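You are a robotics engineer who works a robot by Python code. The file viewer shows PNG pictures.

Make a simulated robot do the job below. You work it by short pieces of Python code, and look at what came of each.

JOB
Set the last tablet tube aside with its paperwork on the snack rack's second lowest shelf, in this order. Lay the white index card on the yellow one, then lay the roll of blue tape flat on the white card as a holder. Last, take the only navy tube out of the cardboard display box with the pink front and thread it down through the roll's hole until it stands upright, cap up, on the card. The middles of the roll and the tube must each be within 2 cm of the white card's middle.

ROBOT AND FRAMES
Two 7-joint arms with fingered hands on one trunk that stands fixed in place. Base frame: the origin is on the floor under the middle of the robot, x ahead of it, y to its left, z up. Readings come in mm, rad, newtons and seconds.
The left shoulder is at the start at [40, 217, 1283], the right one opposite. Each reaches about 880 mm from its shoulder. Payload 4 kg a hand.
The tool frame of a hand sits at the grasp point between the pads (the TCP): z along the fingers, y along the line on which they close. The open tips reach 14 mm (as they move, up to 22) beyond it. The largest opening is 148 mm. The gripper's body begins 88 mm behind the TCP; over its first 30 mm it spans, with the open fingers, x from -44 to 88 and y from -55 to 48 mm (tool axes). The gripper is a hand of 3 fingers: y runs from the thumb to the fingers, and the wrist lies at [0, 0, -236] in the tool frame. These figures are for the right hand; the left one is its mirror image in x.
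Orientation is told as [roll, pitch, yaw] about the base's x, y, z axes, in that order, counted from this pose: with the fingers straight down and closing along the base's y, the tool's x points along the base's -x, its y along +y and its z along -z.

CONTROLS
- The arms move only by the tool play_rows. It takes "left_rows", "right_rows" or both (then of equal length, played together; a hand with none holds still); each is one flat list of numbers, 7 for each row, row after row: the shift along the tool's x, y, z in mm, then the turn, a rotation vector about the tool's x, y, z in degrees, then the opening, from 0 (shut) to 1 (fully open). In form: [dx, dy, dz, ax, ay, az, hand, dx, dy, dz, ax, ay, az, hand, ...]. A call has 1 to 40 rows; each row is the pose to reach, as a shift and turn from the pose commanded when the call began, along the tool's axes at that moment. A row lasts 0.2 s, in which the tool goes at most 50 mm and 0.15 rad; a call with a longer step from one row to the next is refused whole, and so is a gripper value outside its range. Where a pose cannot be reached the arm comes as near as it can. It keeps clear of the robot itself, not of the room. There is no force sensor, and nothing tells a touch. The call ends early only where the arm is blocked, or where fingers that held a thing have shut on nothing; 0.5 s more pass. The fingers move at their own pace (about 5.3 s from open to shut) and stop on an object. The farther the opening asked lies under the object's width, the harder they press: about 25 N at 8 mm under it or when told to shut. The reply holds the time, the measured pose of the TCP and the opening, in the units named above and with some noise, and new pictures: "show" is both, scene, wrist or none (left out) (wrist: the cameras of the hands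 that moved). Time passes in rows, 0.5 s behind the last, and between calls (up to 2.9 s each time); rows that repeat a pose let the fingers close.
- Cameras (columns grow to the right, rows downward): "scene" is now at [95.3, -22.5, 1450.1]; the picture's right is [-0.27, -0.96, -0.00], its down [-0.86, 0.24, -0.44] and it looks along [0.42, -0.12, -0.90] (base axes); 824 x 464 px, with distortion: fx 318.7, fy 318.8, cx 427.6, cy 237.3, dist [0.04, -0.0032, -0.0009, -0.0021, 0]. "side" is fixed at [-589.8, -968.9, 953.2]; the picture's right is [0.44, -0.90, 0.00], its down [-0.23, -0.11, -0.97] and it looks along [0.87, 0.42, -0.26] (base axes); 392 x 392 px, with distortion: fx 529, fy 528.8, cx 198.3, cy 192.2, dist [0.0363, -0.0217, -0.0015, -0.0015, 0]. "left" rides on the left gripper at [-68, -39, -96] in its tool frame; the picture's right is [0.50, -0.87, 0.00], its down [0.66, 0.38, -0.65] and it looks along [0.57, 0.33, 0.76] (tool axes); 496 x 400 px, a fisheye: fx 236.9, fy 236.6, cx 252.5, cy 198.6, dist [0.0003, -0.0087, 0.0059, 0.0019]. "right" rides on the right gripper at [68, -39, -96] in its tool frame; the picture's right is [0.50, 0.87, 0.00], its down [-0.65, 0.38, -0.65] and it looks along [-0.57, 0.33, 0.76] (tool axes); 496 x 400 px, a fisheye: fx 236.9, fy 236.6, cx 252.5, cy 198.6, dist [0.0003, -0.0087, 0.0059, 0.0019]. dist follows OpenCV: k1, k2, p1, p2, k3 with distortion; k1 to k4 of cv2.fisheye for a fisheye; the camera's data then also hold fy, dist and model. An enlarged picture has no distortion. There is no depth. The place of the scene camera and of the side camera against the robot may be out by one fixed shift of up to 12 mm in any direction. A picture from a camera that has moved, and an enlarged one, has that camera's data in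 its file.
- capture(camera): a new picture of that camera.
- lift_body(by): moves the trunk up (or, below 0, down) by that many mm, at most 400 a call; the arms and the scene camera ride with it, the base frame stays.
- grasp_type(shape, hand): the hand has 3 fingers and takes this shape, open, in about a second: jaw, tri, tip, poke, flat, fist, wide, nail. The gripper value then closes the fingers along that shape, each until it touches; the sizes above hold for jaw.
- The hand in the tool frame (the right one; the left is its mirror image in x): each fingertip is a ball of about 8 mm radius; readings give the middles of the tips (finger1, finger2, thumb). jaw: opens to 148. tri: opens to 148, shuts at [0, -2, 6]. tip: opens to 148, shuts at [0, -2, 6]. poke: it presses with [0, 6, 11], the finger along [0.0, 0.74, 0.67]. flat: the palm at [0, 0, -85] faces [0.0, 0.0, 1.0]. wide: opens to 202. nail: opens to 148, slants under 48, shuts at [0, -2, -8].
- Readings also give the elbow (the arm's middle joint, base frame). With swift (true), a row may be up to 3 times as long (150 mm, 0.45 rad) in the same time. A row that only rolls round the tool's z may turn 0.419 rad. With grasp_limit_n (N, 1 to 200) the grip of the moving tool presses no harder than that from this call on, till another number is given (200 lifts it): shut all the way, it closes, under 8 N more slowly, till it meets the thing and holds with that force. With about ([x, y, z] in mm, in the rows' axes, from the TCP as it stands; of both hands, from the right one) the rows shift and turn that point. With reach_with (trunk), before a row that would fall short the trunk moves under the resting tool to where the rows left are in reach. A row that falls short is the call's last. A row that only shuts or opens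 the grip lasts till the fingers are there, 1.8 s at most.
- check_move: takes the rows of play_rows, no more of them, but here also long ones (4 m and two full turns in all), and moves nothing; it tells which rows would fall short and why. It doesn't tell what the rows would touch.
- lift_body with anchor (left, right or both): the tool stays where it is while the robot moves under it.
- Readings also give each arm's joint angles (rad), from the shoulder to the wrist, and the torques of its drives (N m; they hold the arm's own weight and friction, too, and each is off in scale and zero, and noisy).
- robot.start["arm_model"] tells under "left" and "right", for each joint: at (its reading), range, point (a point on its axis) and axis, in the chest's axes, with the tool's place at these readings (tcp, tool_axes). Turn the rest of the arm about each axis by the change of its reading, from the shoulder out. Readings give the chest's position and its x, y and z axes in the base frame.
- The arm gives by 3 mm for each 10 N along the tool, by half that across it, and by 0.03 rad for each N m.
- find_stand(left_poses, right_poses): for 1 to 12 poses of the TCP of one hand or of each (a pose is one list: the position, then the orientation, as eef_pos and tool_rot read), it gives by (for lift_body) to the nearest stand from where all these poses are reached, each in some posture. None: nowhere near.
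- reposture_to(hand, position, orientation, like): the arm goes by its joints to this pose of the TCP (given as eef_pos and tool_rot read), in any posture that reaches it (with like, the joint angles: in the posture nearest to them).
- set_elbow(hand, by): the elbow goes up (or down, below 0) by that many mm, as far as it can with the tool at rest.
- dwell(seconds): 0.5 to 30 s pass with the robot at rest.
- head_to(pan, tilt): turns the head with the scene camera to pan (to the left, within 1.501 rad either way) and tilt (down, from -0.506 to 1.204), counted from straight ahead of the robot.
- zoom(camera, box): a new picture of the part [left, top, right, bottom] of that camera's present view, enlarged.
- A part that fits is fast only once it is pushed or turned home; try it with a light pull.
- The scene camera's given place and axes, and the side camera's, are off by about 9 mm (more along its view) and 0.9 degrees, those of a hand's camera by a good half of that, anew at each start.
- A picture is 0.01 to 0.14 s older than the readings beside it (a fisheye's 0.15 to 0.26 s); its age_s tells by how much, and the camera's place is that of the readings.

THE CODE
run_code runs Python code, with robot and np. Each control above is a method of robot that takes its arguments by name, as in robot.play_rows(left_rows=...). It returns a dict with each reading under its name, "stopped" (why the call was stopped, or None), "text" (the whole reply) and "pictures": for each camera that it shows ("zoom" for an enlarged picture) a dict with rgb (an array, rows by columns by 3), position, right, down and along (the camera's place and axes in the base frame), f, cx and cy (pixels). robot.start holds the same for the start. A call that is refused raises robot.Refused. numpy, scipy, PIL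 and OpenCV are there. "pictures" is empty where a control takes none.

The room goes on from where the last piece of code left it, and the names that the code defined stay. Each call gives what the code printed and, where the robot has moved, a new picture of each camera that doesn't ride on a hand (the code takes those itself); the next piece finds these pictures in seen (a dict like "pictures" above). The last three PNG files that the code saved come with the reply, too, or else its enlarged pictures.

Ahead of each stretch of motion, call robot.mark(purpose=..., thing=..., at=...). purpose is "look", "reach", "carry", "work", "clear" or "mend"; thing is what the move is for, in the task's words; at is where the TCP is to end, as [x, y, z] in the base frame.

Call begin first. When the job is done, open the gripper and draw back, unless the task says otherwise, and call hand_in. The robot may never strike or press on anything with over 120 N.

Request:
begin()

```text
The code runs in /workdir/runs/start0.
time: 0.0
left_eef_pos: [311.0, -37.6, 808.5]
left_tool_rot: [0.002, 0.001, 0.0]
left_grip_width: 148.0
left_shape: jaw
left_fingertips: [[-71.0, 41.4, 6.2], [70.5, 40.6, 5.2], [-0.1, -81.6, 6.3]]
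left_joint angles: [0.986, 0.141, -1.735, 1.859, -2.78, 1.843, -0.37]
left_joint torques: [13.5, -1.97, 5.11, 2.26, -0.09, -0.07, 0.14]
left_elbow: [342.9, 236.6, 1076.5]
right_eef_pos: [278.4, -356.4, 742.2]
right_tool_rot: [0.003, 0.003, 0.0]
right_grip_width: 148.1
right_shape: jaw
right_fingertips: [[71.1, 41.3, 5.9], [-71.2, 40.6, 5.4], [0.8, -82.5, 6.3]]
right_joint angles: [0.351, 1.133, -1.164, 1.988, 1.178, -1.328, -0.269]
right_joint torques: [7.94, 11.07, 4.36, 3.38, 0.0, -0.03, -0.05]
right_elbow: [115.3, -535.8, 1119.0]
trunk travel left (down, up): [-453.0, 53.0]
chest position: [4.0, -2.9, 1282.1]
chest axes: [[1.0, 0.0, -0.0032], [0.0, 1.0, 0.0018], [0.0032, -0.0018, 1.0]]
head pan, tilt: [-0.274, 1.112]
at 0 s; pictures: scene, side
```

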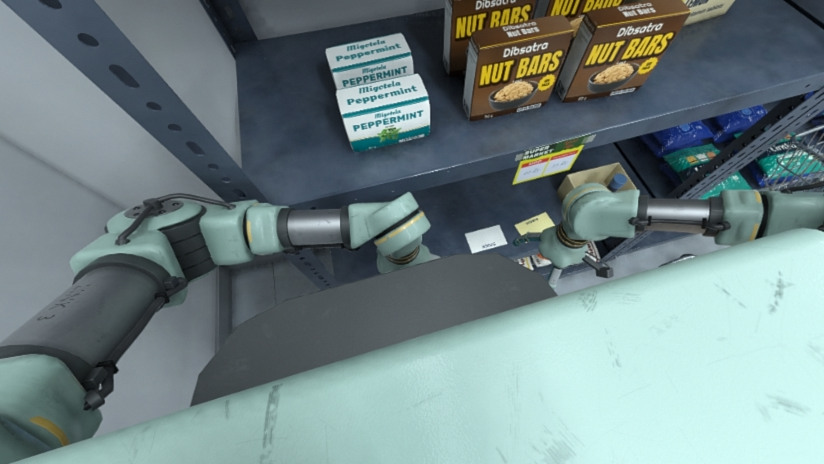

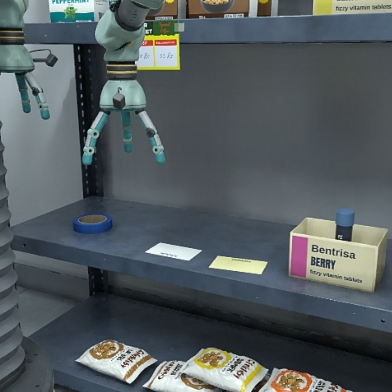

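```python
from PIL import Image
import cv2, json
print(robot.start.keys())
print(robot.start['arm_model'])
for k,v in robot.start['pictures'].items():
    print(k,{a:(b if a!='rgb' else b.shape) for a,b in v.items()})
def save(p,name,s=1):
    im=Image.fromarray(p['rgb'] if isinstance(p,dict) else p)
    if s!=1: im=im.resize((int(im.width*s),int(im.height*s)),Image.LANCZOS)
    im.save(name)
L0=robot.capture(camera='left'); R0=robot.capture(camera='right')
print(L0['text']); print(R0['text'])
save(L0['pictures']['left'],'l0.png',2); save(R0['pictures']['right'],'r0.png',2)
z=robot.zoom(camera='side',box=[0,150,392,330]); print(z['text']); save(z['pictures']['zoom'],'z0.png')
```

```text
dict_keys(['stopped', 'text', 'time', 'left_eef_pos', 'left_tool_rot', 'left_grip_width', 'left_shape', 'left_fingertips', 'left_joint angles', 'left_joint torques', 'left_elbow', 'right_eef_pos', 'right_tool_rot', 'right_grip_width', 'right_shape', 'right_fingertips', 'right_joint angles', 'right_joint torques', 'right_elbow', 'trunk travel left (down, up)', 'chest position', 'chest axes', 'head pan, tilt', 'pictures', 'arm_model'])
{'left': {'at': [0.98541, 0.1412, -1.73451, 1.85843, -2.78083, 1.84237, -0.37071], 'range': [[-1.15192, 2.96706], [-0.40143, 2.56563], [-2.56563, 2.56563], [0.03491, 2.51327], [-2.86234, 2.86234], [-2.86234, 2.86234], [-3.00197, 3.00197]], 'point': [[35.8, 148.8, 0.7], [35.8, 218.9, 0.5], [126.5, 234.2, -59.1], [338.7, 240.5, -204.7], [344.1, 149.4, -226.4], [304.6, -35.1, -235.4], [304.9, -35.2, -290.4]], 'axis': [[0.0, -1.0, 0.0018], [0.5498, 0.0015, 0.8353], [-0.827, -0.1397, 0.5446], [-0.5616, 0.1598, -0.8118], [0.2093, 0.9767, 0.0475], [0.8044, 0.3152, 0.5036], [-0.0053, 0.0027, 1.0]], 'slides': [False, False, False, False, False, False, False], 'tcp':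 [305.9, -35.7, -471.0], 'tool_axes': [[-1.0, -0.0002, -0.0053], [-0.0001, 1.0, -0.0027], [0.0053, -0.0027, -1.0]]}, 'right': {'at': [0.35064, 1.13324, -1.16396, 1.98723, 1.17757, -1.32889, -0.26948], 'range': [[-1.15192, 2.96706], [-0.40143, 2.56563], [-2.56563, 2.56563], [0.03491, 2.51327], [-2.86234, 2.86234], [-2.86234, 2.86234], [-3.00197, 3.00197]], 'point': [[35.8, -144.1, 1.2], [35.8, -214.2, 1.3], [51.9, -313.5, -42.0], [109.3, -533.6, -162.6], [169.7, -489.7, -219.4], [272.4, -353.4, -300.4], [272.7, -353.5, -355.4]], 'axis': [[0.0, -1.0, 0.0018], [-0.938, -0.0006, -0.3466], [0.1469, -0.9065, -0.3958], [0.7372, -0.1665, 0.6548], [0.5437, 0.7216, -0.4287], [0.8374, -0.2319, -0.495], [0.0055, -0.0026, -1.0]], 'slides': [False, False, False, False, False, False, False], 'tcp': [273.7, -354.0, -536.1], 'tool_axes': [[-1.0, 0.0, -0.0055], [0.0001, 1.0, -0.0026], [0.0055, -0.0026, -1.0]]}}
scene {'position': array([  95.3,  -22.5, 1450.1]), 'right': array([-2.703e-01, -9.628e-01, -9.000e-04]), 'down': array([-0.8643,  0.243 , -0.4404]), 'along': array([ 0.4243, -0.1183, -0.8978]), 'f': 318.7, 'cx': 427.6, 'cy': 237.3, 'fy': 318.8, 'dist': array([ 0.04  , -0.0032, -0.0009, -0.0021,  0.    ]), 'model': 'radial', 'age_s': 0.025, 'rgb': (464, 824, 3)}
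right {'position': array([ 210.3, -397.2,  838. ]), 'right': array([-4.981e-01,  8.671e-01,  1.000e-04]), 'down': array([0.6572, 0.3774, 0.6524]), 'along': array([ 0.5656,  0.325 , -0.758 ]), 'f': 236.9, 'cx': 252.5, 'cy': 198.6, 'fy': 236.6, 'dist': array([ 0.0003, -0.0087,  0.0059,  0.0019]), 'model': 'fisheye', 'age_s': 0.173, 'rgb': (400, 496, 3)}
left {'position': array([378.7, -77.9, 903.3]), 'right': array([-4.985e-01, -8.669e-01,  5.000e-04]), 'down': array([-0.655 ,  0.377 ,  0.6549]), 'along': array([-0.568 ,  0.3261, -0.7557]), 'f': 236.9, 'cx': 252.5, 'cy': 198.6, 'fy': 236.6, 'dist': array([ 0.0003, -0.0087,  0.0059,  0.0019]), 'model': 'fisheye', 'age_s': 0.189, 'rgb': (400, 496, 3)}
side {'position': array([-589.8, -968.9,  953.2]), 'right': array([ 0.439 , -0.8985,  0.    ]), 'down': array([-0.2334, -0.114 , -0.9657]), 'along': array([ 0.8677,  0.4239, -0.2597]), 'f': 529.0, 'cx': 198.3, 'cy': 192.2, 'fy': 528.8, 'dist': array([ 0.0363, -0.0217, -0.0015, -0.0015,  0.    ]), 'model': 'radial', 'age_s': 0.041, 'rgb': (392, 392, 3)}
taken
taken
1.00 times; it has an f, cx and cy of its own
at 0 s; pictures: l0.png, r0.png, z0.png
```

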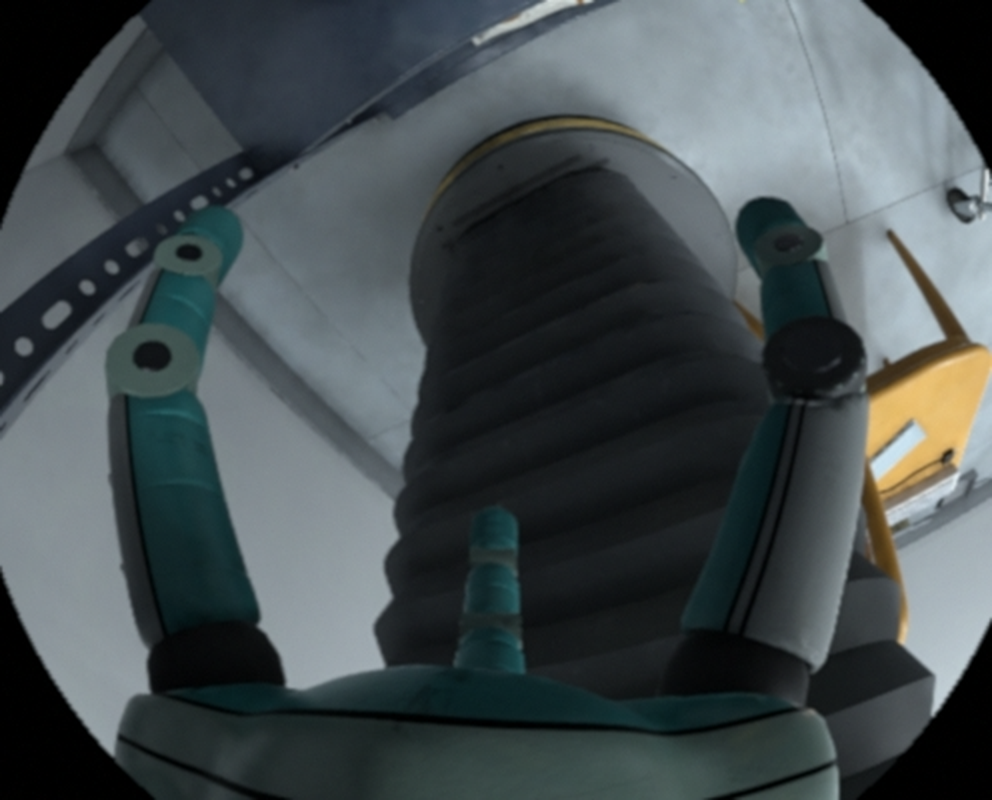

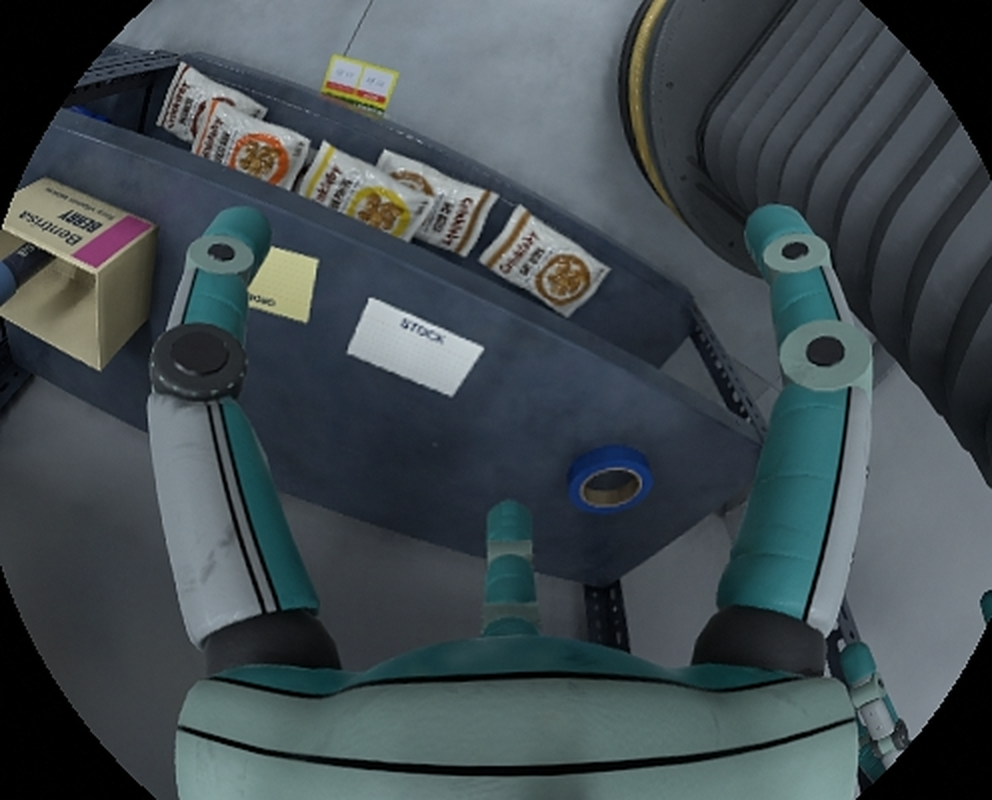

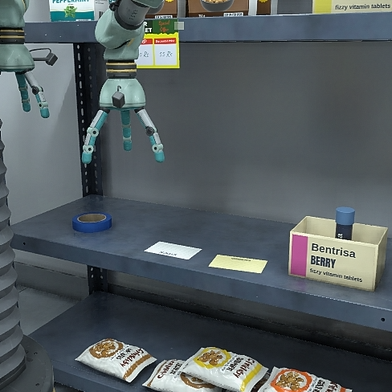

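```python
Z={}
def zoom(cam,box,name):
    z=robot.zoom(camera=cam,box=box); p=z['pictures']['zoom']; Z[name]=p
    print(name,z['text'],p['rgb'].shape,p['f'],p['cx'],p['cy'])
    return p
p=zoom('side',[135,200,275,340],'s_cards'); save(p,'a.png',2)
p=zoom('side',[280,190,392,302],'s_box'); save(p,'b.png',2)
p=zoom('side',[60,190,126,256],'s_tape'); save(p,'c.png',2)
print({a:b for a,b in p.items() if a!='rgb'})
```

```text
s_cards 2.80 times; it has an f, cx and cy of its own (392, 392, 3) 1481.2 177.0 -21.7
s_box 3.50 times; it has an f, cx and cy of its own (392, 392, 3) 1852.5 -285.3 7.7
s_tape 5.94 times; it has an f, cx and cy of its own (392, 392, 3) 3142.8 819.7 13.1
{'position': array([-589.8, -968.9,  953.2]), 'right': array([ 0.439 , -0.8985,  0.    ]), 'down': array([-0.2334, -0.114 , -0.9657]), 'along': array([ 0.8677,  0.4239, -0.2597]), 'f': 3142.8, 'cx': 819.7, 'cy': 13.1, 'age_s': 0.041}
at 0 s; pictures: a.png, b.png, c.png
```

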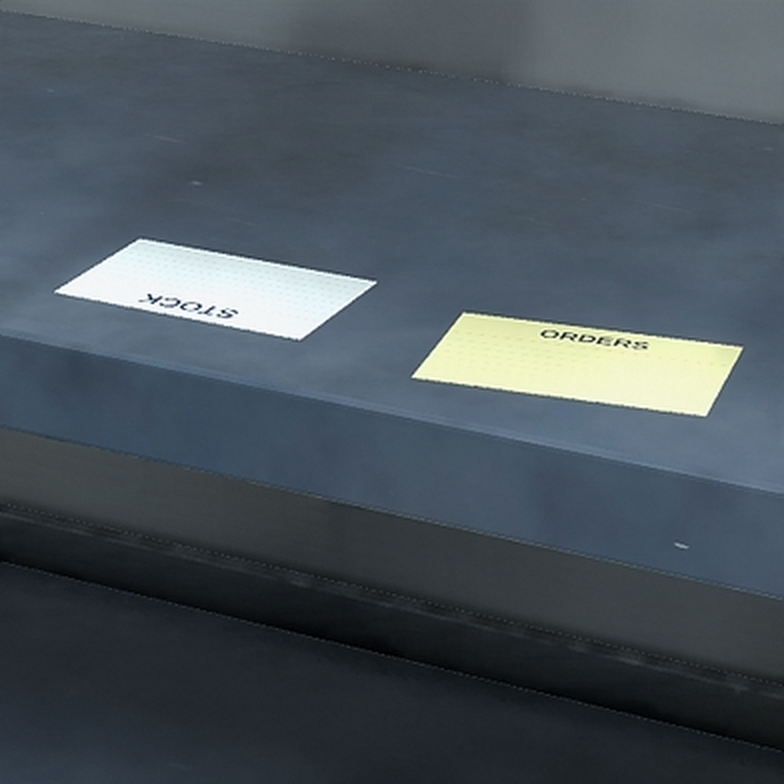

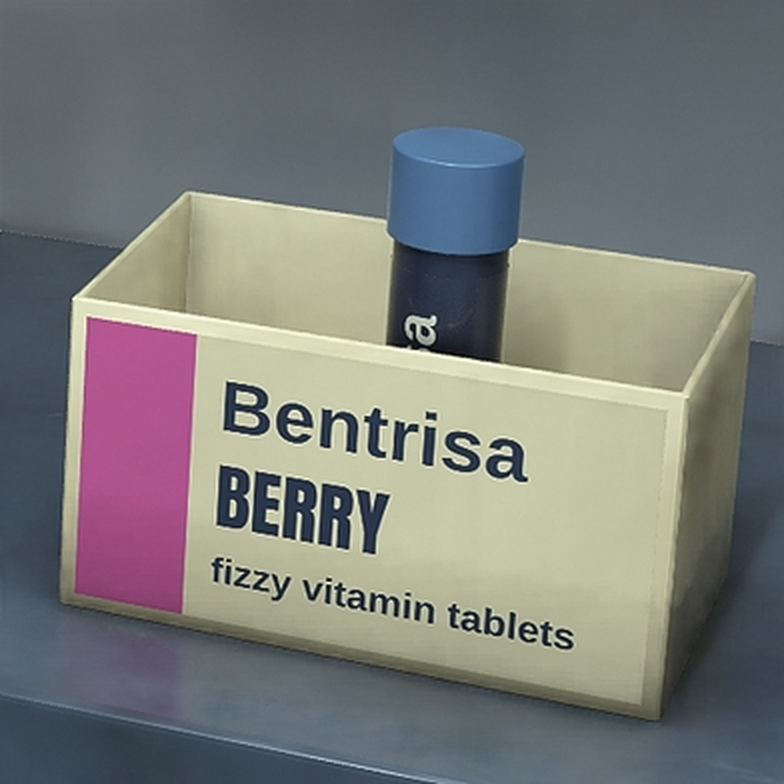

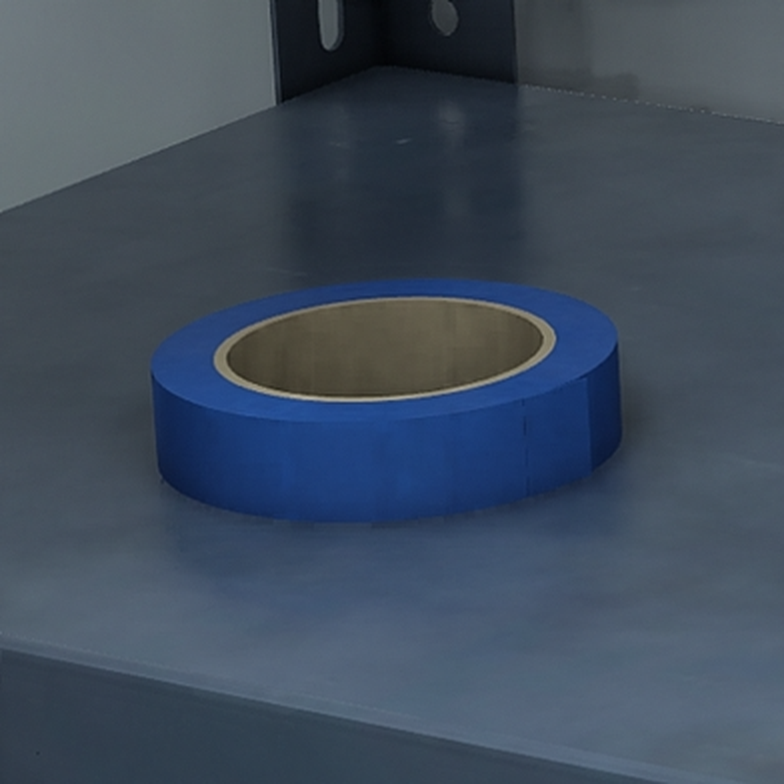

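```python
p=zoom('scene',[450,195,590,275],'h_cards'); save(p,'a.png',1.5)
p=zoom('scene',[520,140,680,230],'h_box'); save(p,'b.png',1.5)
p=zoom('right',[110,100,260,220],'r_cards'); save(p,'c.png',2)
```

```text
h_cards 5.75 times; it has an f, cx and cy of its own (460, 824, 3) 1833.3 -116.3 242.9
h_box 5.13 times; it has an f, cx and cy of its own (460, 824, 3) 1635.1 -459.6 495.4
r_cards 2.71 times; it has an f, cx and cy of its own (496, 496, 3) 641.2 474.1 379.0
at 0 s; pictures: a.png, b.png, c.png
```

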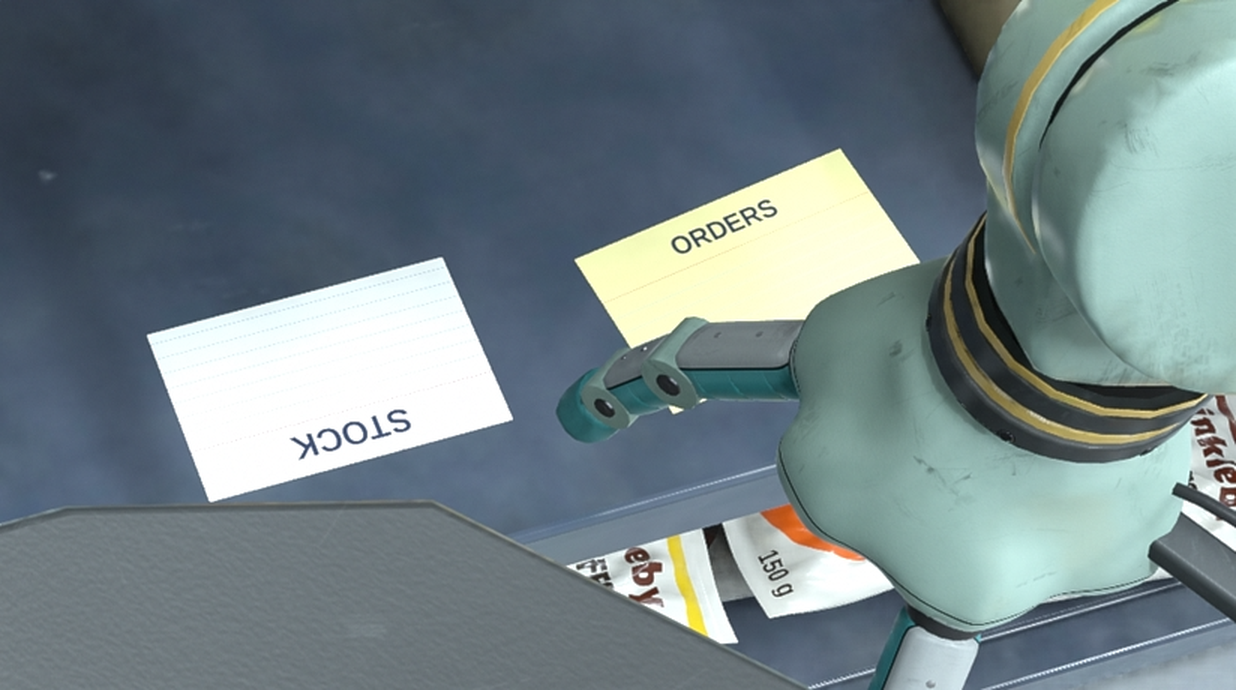

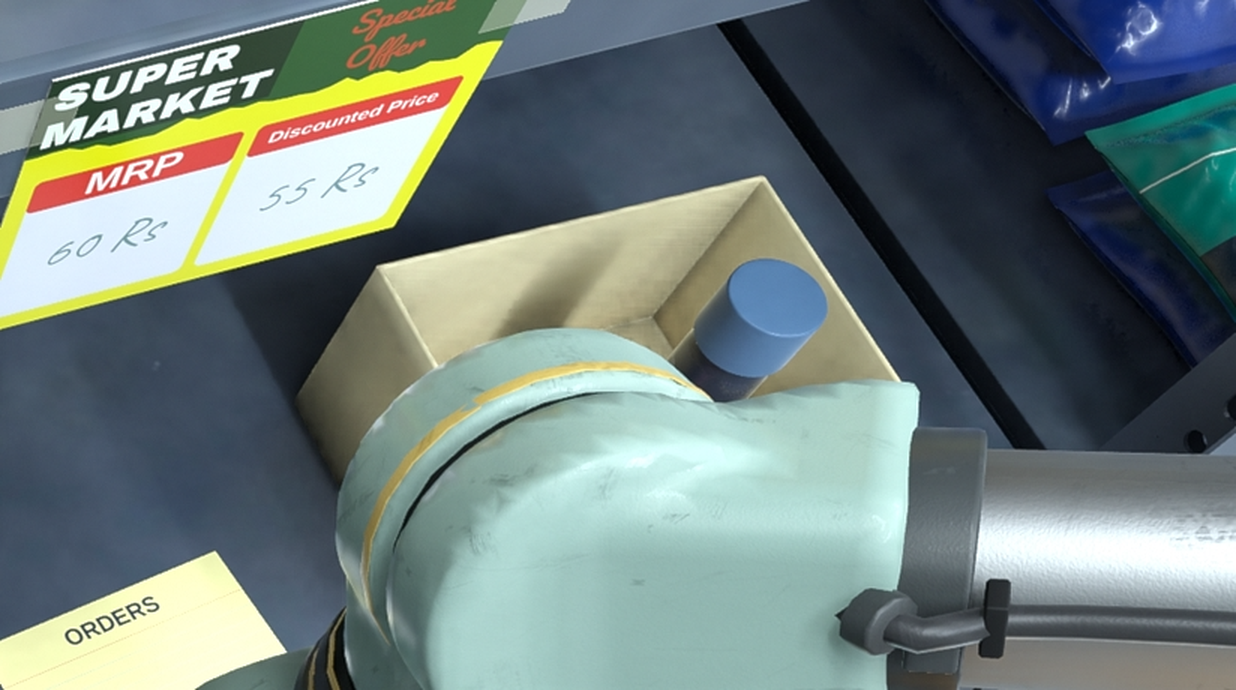

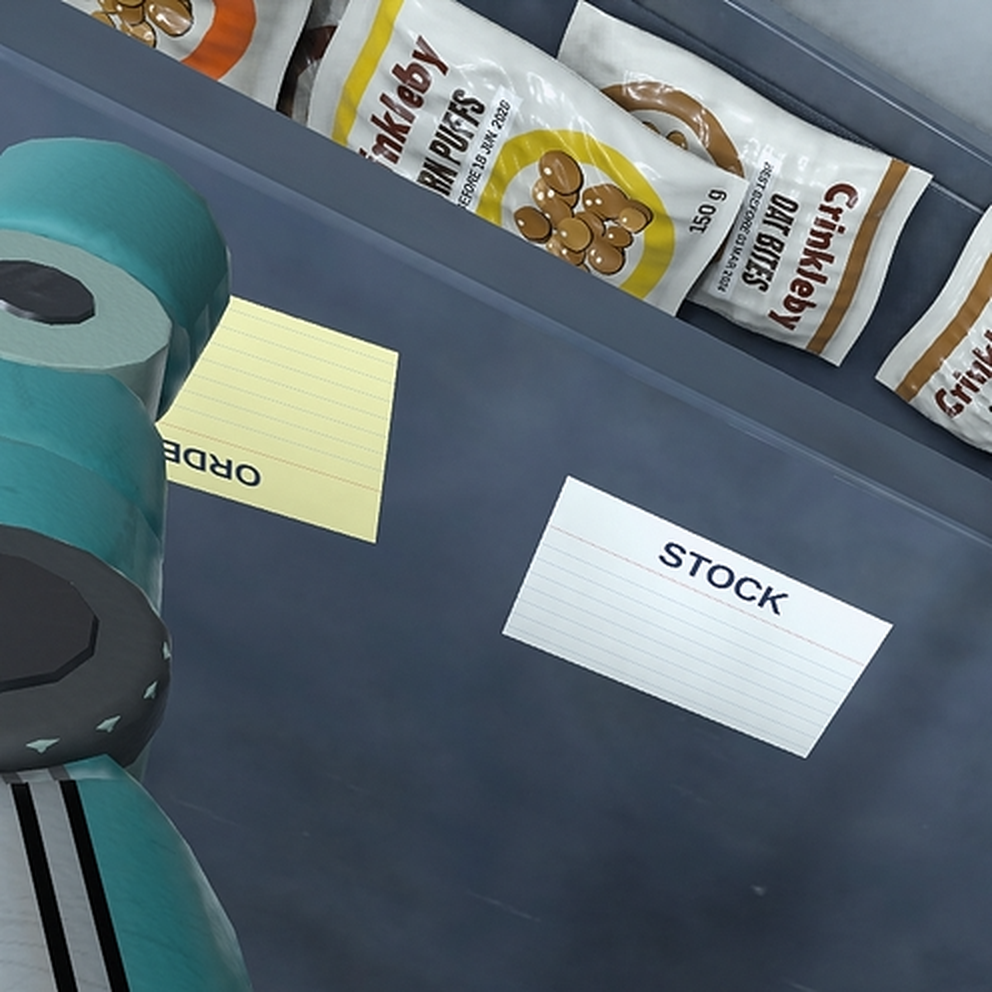

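```python
from scipy.spatial.transform import Rotation as Rot
from scipy.optimize import least_squares
np.set_printoptions(precision=2,suppress=True,linewidth=160)
def camR(p):
    M=np.array([p['right'],p['down'],p['along']],float).T
    u,s,vt=np.linalg.svd(M); return u@vt
def nrm(p,u,v):
    K=np.array([[p['f'],0,p['cx']],[0,p.get('fy',p['f']),p['cy']],[0,0,1.]])
    pt=np.array([[[u,v]]],float)
    if 'dist' not in p: return np.array([(u-p['cx'])/p['f'],(v-p['cy'])/p['f'],1.])
    if p['model']=='fisheye': q=cv2.fisheye.undistortPoints(pt,K,np.array(p['dist'],float))
    else: q=cv2.undistortPoints(pt,K,np.array(p['dist'],float))
    return np.array([q[0,0,0],q[0,0,1],1.])
def ray(p,u,v,s=1):
    u=(u+.5)/s-.5; v=(v+.5)/s-.5
    d=camR(p)@nrm(p,u,v); return np.array(p['position'],float),d/np.linalg.norm(d)
def tri(rs):
    A=np.zeros((3,3));b=np.zeros(3)
    for o,d in rs:
        M=np.eye(3)-np.outer(d,d);A+=M;b+=M@o
    X=np.linalg.solve(A,b)
    return X,[float(np.linalg.norm(np.cross(X-o,d))) for o,d in rs]
def onz(r,z):
    o,d=r; return o+d*(z-o[2])/d[2]
def proj(p,X):
    X=np.atleast_2d(np.array(X,float)); c=(X-np.array(p['position']))@camR(p)
    K=np.array([[p['f'],0,p['cx']],[0,p.get('fy',p['f']),p['cy']],[0,0,1.]])
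    if 'dist' not in p: return (c/c[:,2:])[:,:2]*p['f']+[p['cx'],p['cy']]
    if p['model']=='fisheye':
        r=np.hypot(c[:,0],c[:,1]); th=np.arctan2(r,c[:,2]); k=p['dist']
        td=th*(1+k[0]*th**2+k[1]*th**4+k[2]*th**6+k[3]*th**8)
        return c[:,:2]/r[:,None]*td[:,None]*[K[0,0],K[1,1]]+[p['cx'],p['cy']]
    return cv2.projectPoints(c,np.zeros(3),np.zeros(3),K,np.array(p['dist'],float))[0][:,0]
obs={
 'w_fl':[('s_cards',138,239,2),('h_cards',147,335,1.5),('r_cards',806,758,2)],
 'w_fr':[('s_cards',378,281,2),('h_cards',442,257,1.5),('r_cards',502,633,2)],
 'w_nr':[('s_cards',302,340,2),('h_cards',513,419,1.5),('r_cards',568,476,2)],
 'w_nl':[('s_cards',54,292,2),('h_cards',210,502,1.5),('r_cards',893,626,2)],
 'y_fl':[('s_cards',463,312,2),('h_cards',574,260,1.5),('r_cards',376,543,2)],
 'y_fr':[('s_cards',744,347,2),('h_cards',840,149,1.5)],
 'y_nl':[('s_cards',411,377,2),('h_cards',673,414,1.5),('r_cards',399,353,2)],
 'cap':[('s_box',458,146,2),('h_box',777,298,1.5)],
 'b_fl':[('s_box',189,192,2),('h_box',377,266,1.5)],
 'b_fr':[('s_box',755,272,2),('h_box',764,176,1.5)],
}
P={}
for k,v in obs.items():
    rs=[ray(Z[n],a,b,s) for n,a,b,s in v]
    X,e=tri(rs);P[k]=X;print(k,X,np.array(e))
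    if len(rs)==3: print('    ',tri(rs[:2])[0],tri(rs[1:])[0],tri(rs[::2])[0])
print(np.linalg.norm(P['w_fl']-P['w_fr']),np.linalg.norm(P['w_fl']-P['w_nl']))
p=zoom('right',[270,205,345,275],'r_tape'); save(p,'a.png',2)
p=zoom('right',[0,70,110,200],'r_box'); save(p,'b.png',2)
p=zoom('side',[0,0,196,196],'s_hands'); save(p,'c.png',2.5)
```

```text
w_fl [ 542.37 -286.42  452.83] [15.74  3.81 14.94]
     [ 550.07 -289.33  454.53] [ 541.3  -280.99  443.75] [ 527.83 -294.85  463.34]
w_fr [ 544.03 -412.83  451.89] [15.22  2.02 15.67]
     [ 550.01 -416.99  455.3 ] [ 543.12 -408.88  442.82] [ 538.33 -414.71  455.41]
w_nr [ 466.87 -412.98  453.39] [14.63  2.16 14.88]
     [ 473.34 -417.24  455.15] [ 462.97 -407.81  449.91] [ 462.22 -414.83  456.63]
w_nl [ 465.29 -287.16  455.  ] [15.31  4.52 13.69]
     [ 473.33 -289.62  454.98] [ 462.88 -281.49  447.93] [ 453.47 -295.56  465.16]
y_fl [ 527.84 -463.52  451.78] [14.28  1.84 15.54]
     [ 533.08 -467.88  455.68] [ 527.4  -460.54  442.33] [ 524.25 -464.11  453.54]
y_fr [ 550.54 -594.22  456.19] [5.02 5.02]
y_nl [ 451.27 -473.82  453.61] [13.41  1.9  14.71]
     [ 456.76 -478.32  456.21] [ 447.47 -469.04  450.79] [ 448.5  -474.25  454.93]
cap [ 522.76 -774.31  618.84] [1.76 1.76]
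b_fl [ 618.7  -666.81  559.91] [3.86 3.86]
b_fr [ 613.73 -854.92  562.3 ] [1.57 1.57]
126.41779765560572 77.12079685613513
r_tape 5.92 times; it has an f, cx and cy of its own (496, 496, 3) 1401.3 -103.7 -19.4
r_box 0.97 times; it has an f, cx and cy of its own (496, 496, 3) 230.2 493.5 493.5
s_hands 2.01 times; it has an f, cx and cy of its own (392, 392, 3) 1063.5 396.2 384.1
at 0 s; pictures: a.png, b.png, c.png
```

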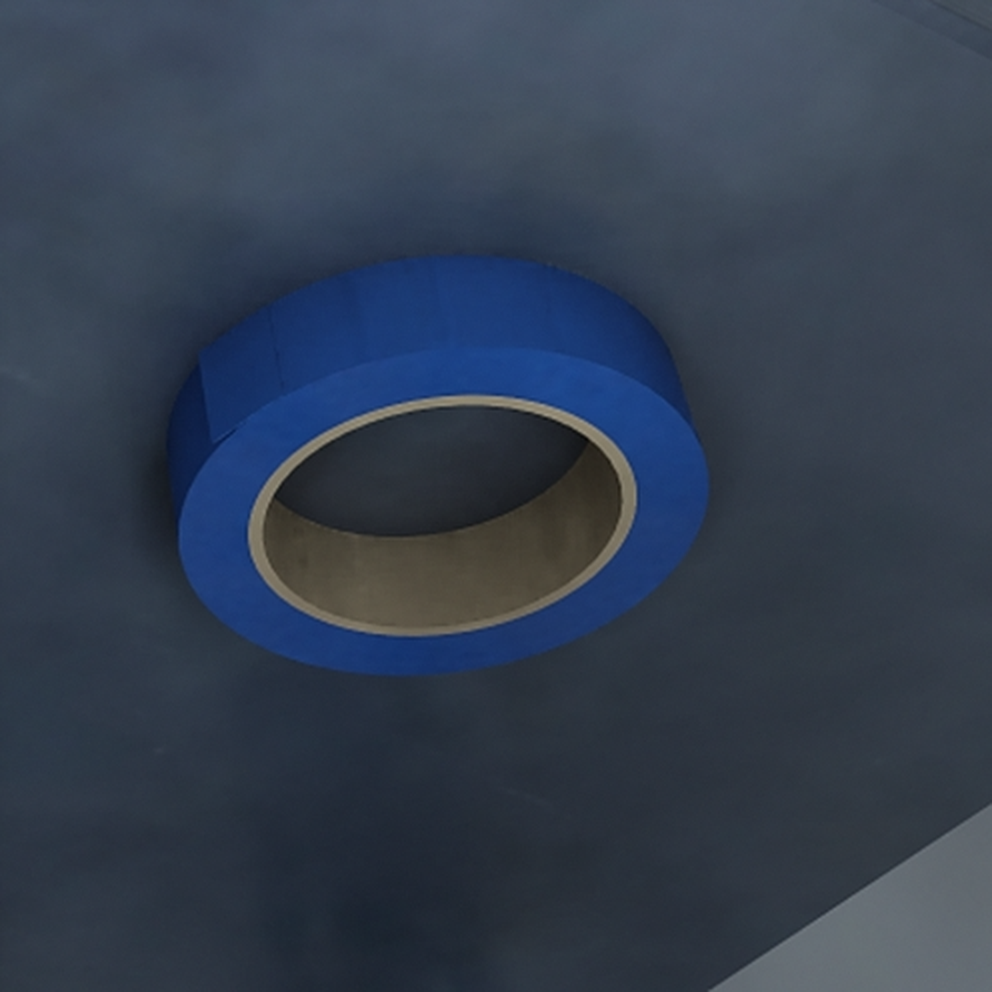

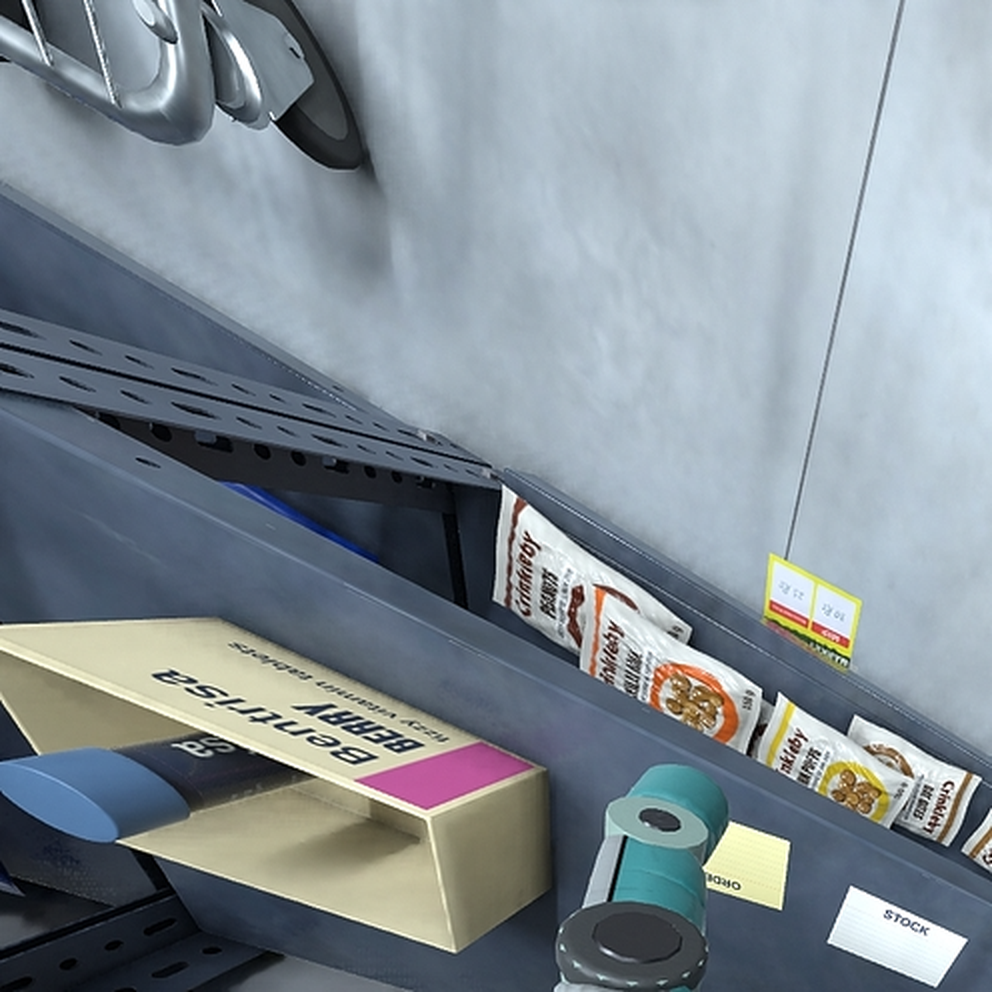

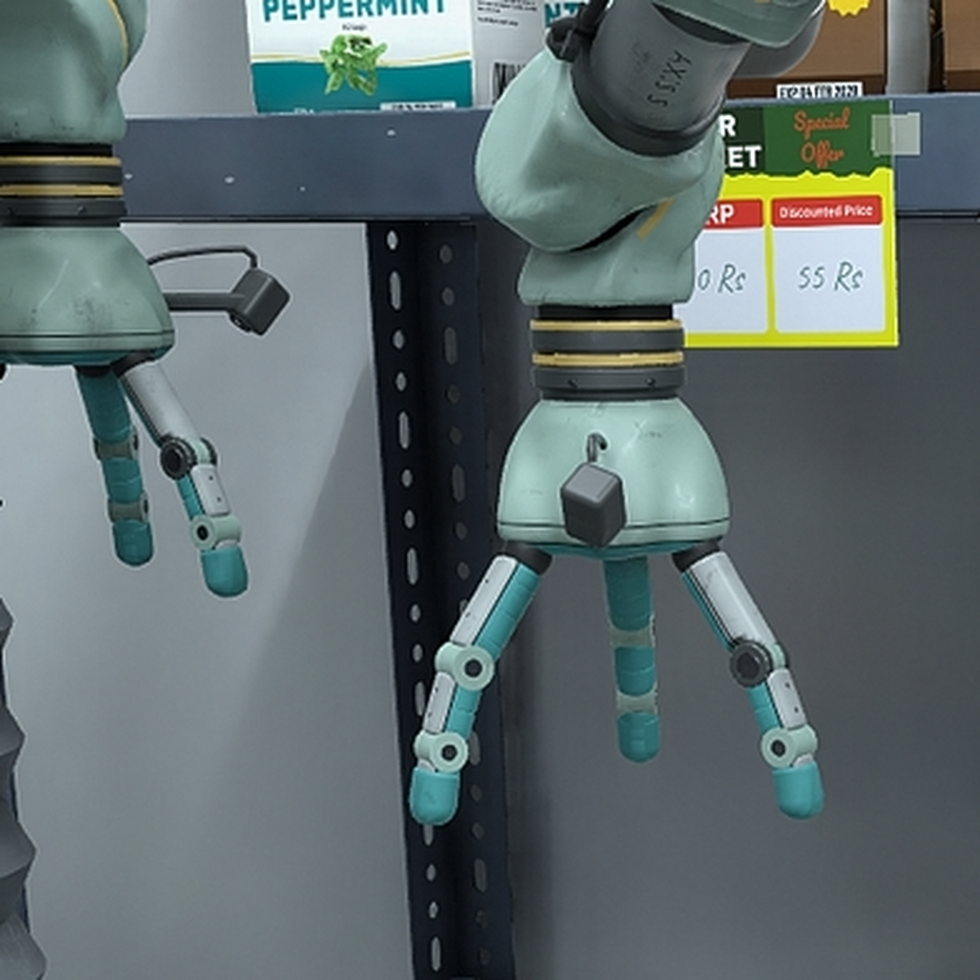

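```python
p=zoom('scene',[60,100,360,330],'h_lelbow'); save(p,'a.png',1.5)
p=zoom('scene',[330,90,630,260],'h_up'); save(p,'b.png',1.5)
p=zoom('scene',[560,40,824,260],'h_right'); save(p,'c.png',1.5)
```

```text
h_lelbow 2.02 times; it has an f, cx and cy of its own (460, 824, 3) 642.9 832.0 273.8
h_up 2.73 times; it has an f, cx and cy of its own (460, 824, 3) 870.1 271.2 397.8
h_right 2.13 times; it has an f, cx and cy of its own (460, 824, 3) 679.0 -63.9 411.7
at 0 s; pictures: a.png, b.png, c.png
```

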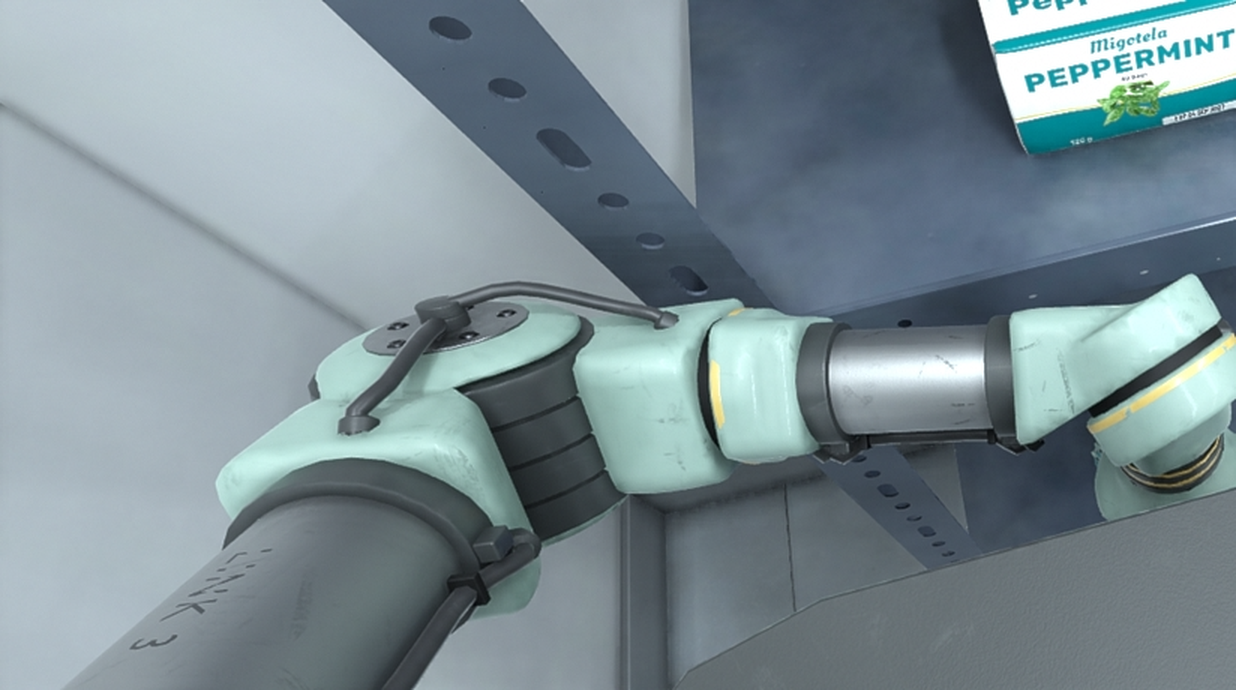

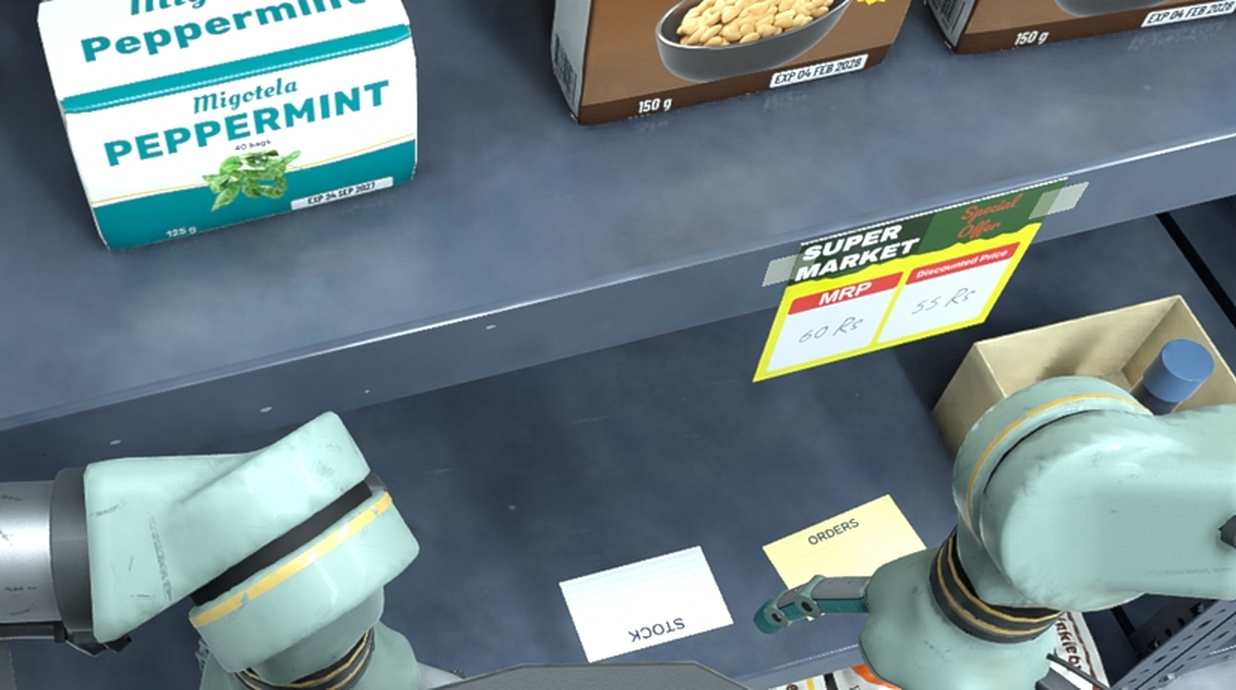

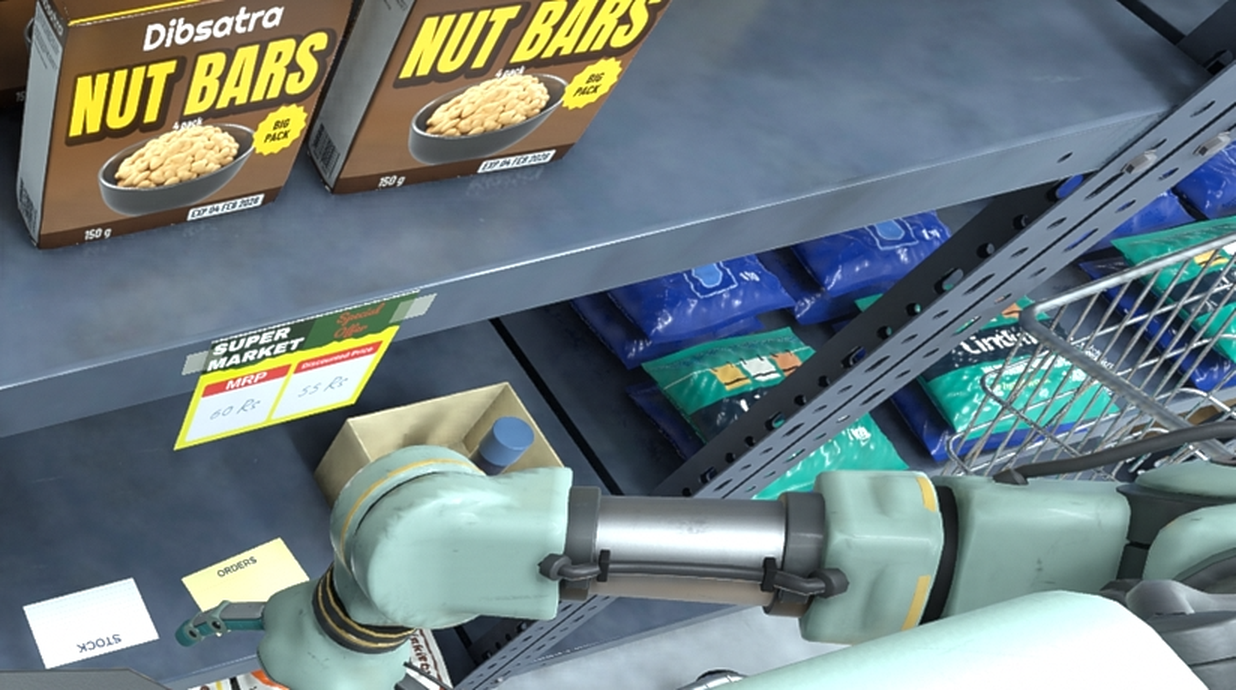

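```python
S=robot.start
R00=np.diag([-1.,1,-1])
def Rtool(rpy): return Rot.from_euler('xyz',rpy).as_matrix()@R00
def rpy_of(R): return Rot.from_matrix(R@R00.T).as_euler('xyz')
def tips(r,h): return np.array(r[h+'_eef_pos'])+np.array(r[h+'_fingertips'])@Rtool(r[h+'_tool_rot']).T
Z['r_0']=R0['pictures']['right']; Z['l_0']=L0['pictures']['left']
obs.update({
 'tag_tr':[('s_hands',890,100,2.5),('h_up',1067,179,1.5)],
 'tag_br':[('s_hands',899,346,2.5),('h_up',984,323,1.5)],
 'sp1':[('s_hands',391,132,2.5),('h_up',490,327,1.5)],
 'sp2':[('s_hands',229,180,2.5),('h_up',265,409,1.5)],
 'b_nlt':[('s_box',73,297,2),('r_box',433,815,2)],
 'b_nlb':[('s_box',60,602,2),('r_box',548,768,2)],
 'b_nrb':[('s_box',661,719,2),('r_box',219,618,2)],
 'b_fl':[('s_box',189,192,2),('h_box',377,266,1.5),('r_box',456,953,2)],
 'b_flb':[('h_box',296,402,1.5),('r_box',551,888,2)],
 't_et':[('s_tape',586,378,2),('r_tape',215,443,2)],
 't_eb':[('s_tape',591,472,2),('r_tape',199,352,2)],
 'speck':[('s_cards',196,183,2),('h_cards',46,176,1.5),('r_cards',758,890,2)],
})
tr=tips(S,'right'); tl=tips(S,'left')
known=[(tr[0],'s_hands',434,805,2.5),(tr[1],'s_hands',640,744,2.5),(tr[2],'s_hands',801,798,2.5),
       (tl[0],'s_hands',134,550,2.5),(tl[2],'s_hands',226,580,2.5),(tr[1],'h_cards',587,410,1.5),
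       (tr[2],'r_0',238,232,2),(tr[0],'r_0',776,230,2),(tr[1],'r_0',509,520,2)]
onshelf=['w_fl','w_fr','w_nr','w_nl','y_fl','y_fr','y_nl','b_nlb','b_nrb','b_flb','t_eb','speck']
CAL={c:np.zeros(6) for c in 'shr'}
def corr(p,c,cal=None):
    v=(cal or CAL)[c]; R=camR(p); q=dict(p)
    q['position']=np.array(p['position'])+R@v[:3]
    R2=R@Rot.from_rotvec(v[3:]).as_matrix()
    q['right'],q['down'],q['along']=R2.T
    return q
def C(n): return corr(Z[n],n[0])
def BA(verbose=True):
    global CAL,ZS
    keys=list(obs)
    X0=[tri([ray(C(n),a,b,s) for n,a,b,s in obs[k]])[0] for k in keys]
    names=sorted({o[0] for k in keys for o in obs[k]}|{k[1] for k in known})
    RR={n:camR(Z[n]) for n in names}
    def loc(n,a,b,s):
        d=nrm(Z[n],(a+.5)/s-.5,(b+.5)/s-.5); return d/np.linalg.norm(d)
    O=[(i,n,loc(n,a,b,s)) for i,k in enumerate(keys) for n,a,b,s in obs[k]]
    KN=[(X,n,loc(n,a,b,s)) for X,n,a,b,s in known]
    sig={'s':.0006,'h':.0009,'r':.0018}
    def f(x,show=False):
        cal={c:x[6*i:6*i+6] for i,c in enumerate('shr')}; zs=x[18]; X=x[19:].reshape(-1,3)
        dR={c:Rot.from_rotvec(cal[c][3:]).as_matrix() for c in cal}
        cam={n:(np.array(Z[n]['position'])+RR[n]@cal[n[0]][:3],RR[n]@dR[n[0]]) for n in names}
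        r=[]
        for i,n,d in O:
            o,R=cam[n]; v=(X[i]-o)@R; L=np.linalg.norm(v); e=(v/L-d)
            r+=list(e/np.hypot(sig[n[0]],.4/L))
            if show and np.linalg.norm(e)*L>1.5: print('  res',keys[i],n,round(np.linalg.norm(e)*L,1))
        for Xk,n,d in KN:
            o,R=cam[n]; v=(Xk-o)@R; L=np.linalg.norm(v); e=(v/L-d)*L; r+=list(e/1.2)
            if show: print('  known',n,round(np.linalg.norm(e),1))
        for i,k in enumerate(keys):
            if k in onshelf: r.append((X[i,2]-zs)/.4)
        for c in 'sh': r+=list(cal[c][:3]/8)+list(cal[c][3:]/.011)
        r+=list(cal['r'][:3]/3.5)+list(cal['r'][3:]/.006)
        return np.array(r)
    x0=np.r_[CAL['s'],CAL['h'],CAL['r'],450,np.ravel(X0)]
    sol=least_squares(f,x0,x_scale='jac',loss='soft_l1',f_scale=2)
    x=sol.x; CAL={c:x[6*i:6*i+6] for i,c in enumerate('shr')}; ZS=x[18]
    sd=np.sqrt(np.diag(np.linalg.inv(sol.jac.T@sol.jac)))
    for i,k in enumerate(keys): P[k]=x[19+3*i:22+3*i]
    if verbose:
        f(x,True)
        for c in CAL: print(c,CAL[c][:3],np.degrees(CAL[c][3:]))
        for i,k in enumerate(keys): print(k,P[k],sd[19+3*i:22+3*i])
    print('zs',ZS,sd[18],'cost',sol.cost)
BA()
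```

```text
known s_hands 0.6
  known s_hands 0.8
  known s_hands 1.4
  known s_hands 0.4
  known s_hands 1.1
  known h_cards 1.1
  known r_0 0.9
  known r_0 0.9
  known r_0 0.9
s [ -4.67   6.71 -11.53] [-0.19 -0.84 -0.  ]
h [ 7.62  8.77 10.7 ] [-0.05 -0.57  0.25]
r [ 0.64  6.66 -4.75] [0.07 0.01 0.13]
w_fl [ 536.22 -275.84  448.08] [2.59 1.53 2.43]
w_fr [ 537.23 -402.67  448.09] [2.5  1.44 2.43]
w_nr [ 461.51 -403.    447.99] [2.08 1.32 2.41]
w_nl [ 460.72 -276.17  448.07] [2.14 1.45 2.41]
y_fl [ 521.04 -453.38  448.07] [2.4  1.49 2.43]
y_fr [ 539.19 -579.19  448.03] [2.67 1.99 2.44]
y_nl [ 445.98 -464.08  448.05] [2.   1.39 2.41]
cap [ 512.47 -759.1   609.8 ] [2.68 2.61 2.  ]
b_fl [ 606.16 -651.25  552.27] [2.81 2.29 2.32]
b_fr [ 602.84 -838.84  552.79] [3.43 3.21 2.57]
tag_tr [ 410.41 -410.43 1004.74] [2.03 1.63 1.49]
tag_br [ 410.13 -413.13  905.11] [1.75 1.4  1.21]
sp1 [ 409.96 -149.2   996.99] [2.02 1.51 1.37]
sp2 [409.79 -50.66 977.16] [2.16 1.76 1.35]
b_nlt [ 480.4  -648.41  552.55] [2.32 2.04 2.1 ]
b_nlb [ 480.84 -649.08  448.11] [2.38 2.12 2.43]
b_nrb [ 479.71 -837.54  448.05] [2.7  3.06 2.44]
b_flb [ 605.15 -651.22  448.09] [3.08 2.54 2.44]
t_et [559.52 -96.01 473.1 ] [4.47 3.52 3.24]
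t_eb [560.45 -95.61 448.12] [3.28 2.6  2.44]
speck [ 617.88 -260.27  447.99] [3.14 1.69 2.45]
zs 448.062107638289 2.404914037598549 cost 13.27311033473178
at 0 s; pictures: none, as the robot has not moved
```

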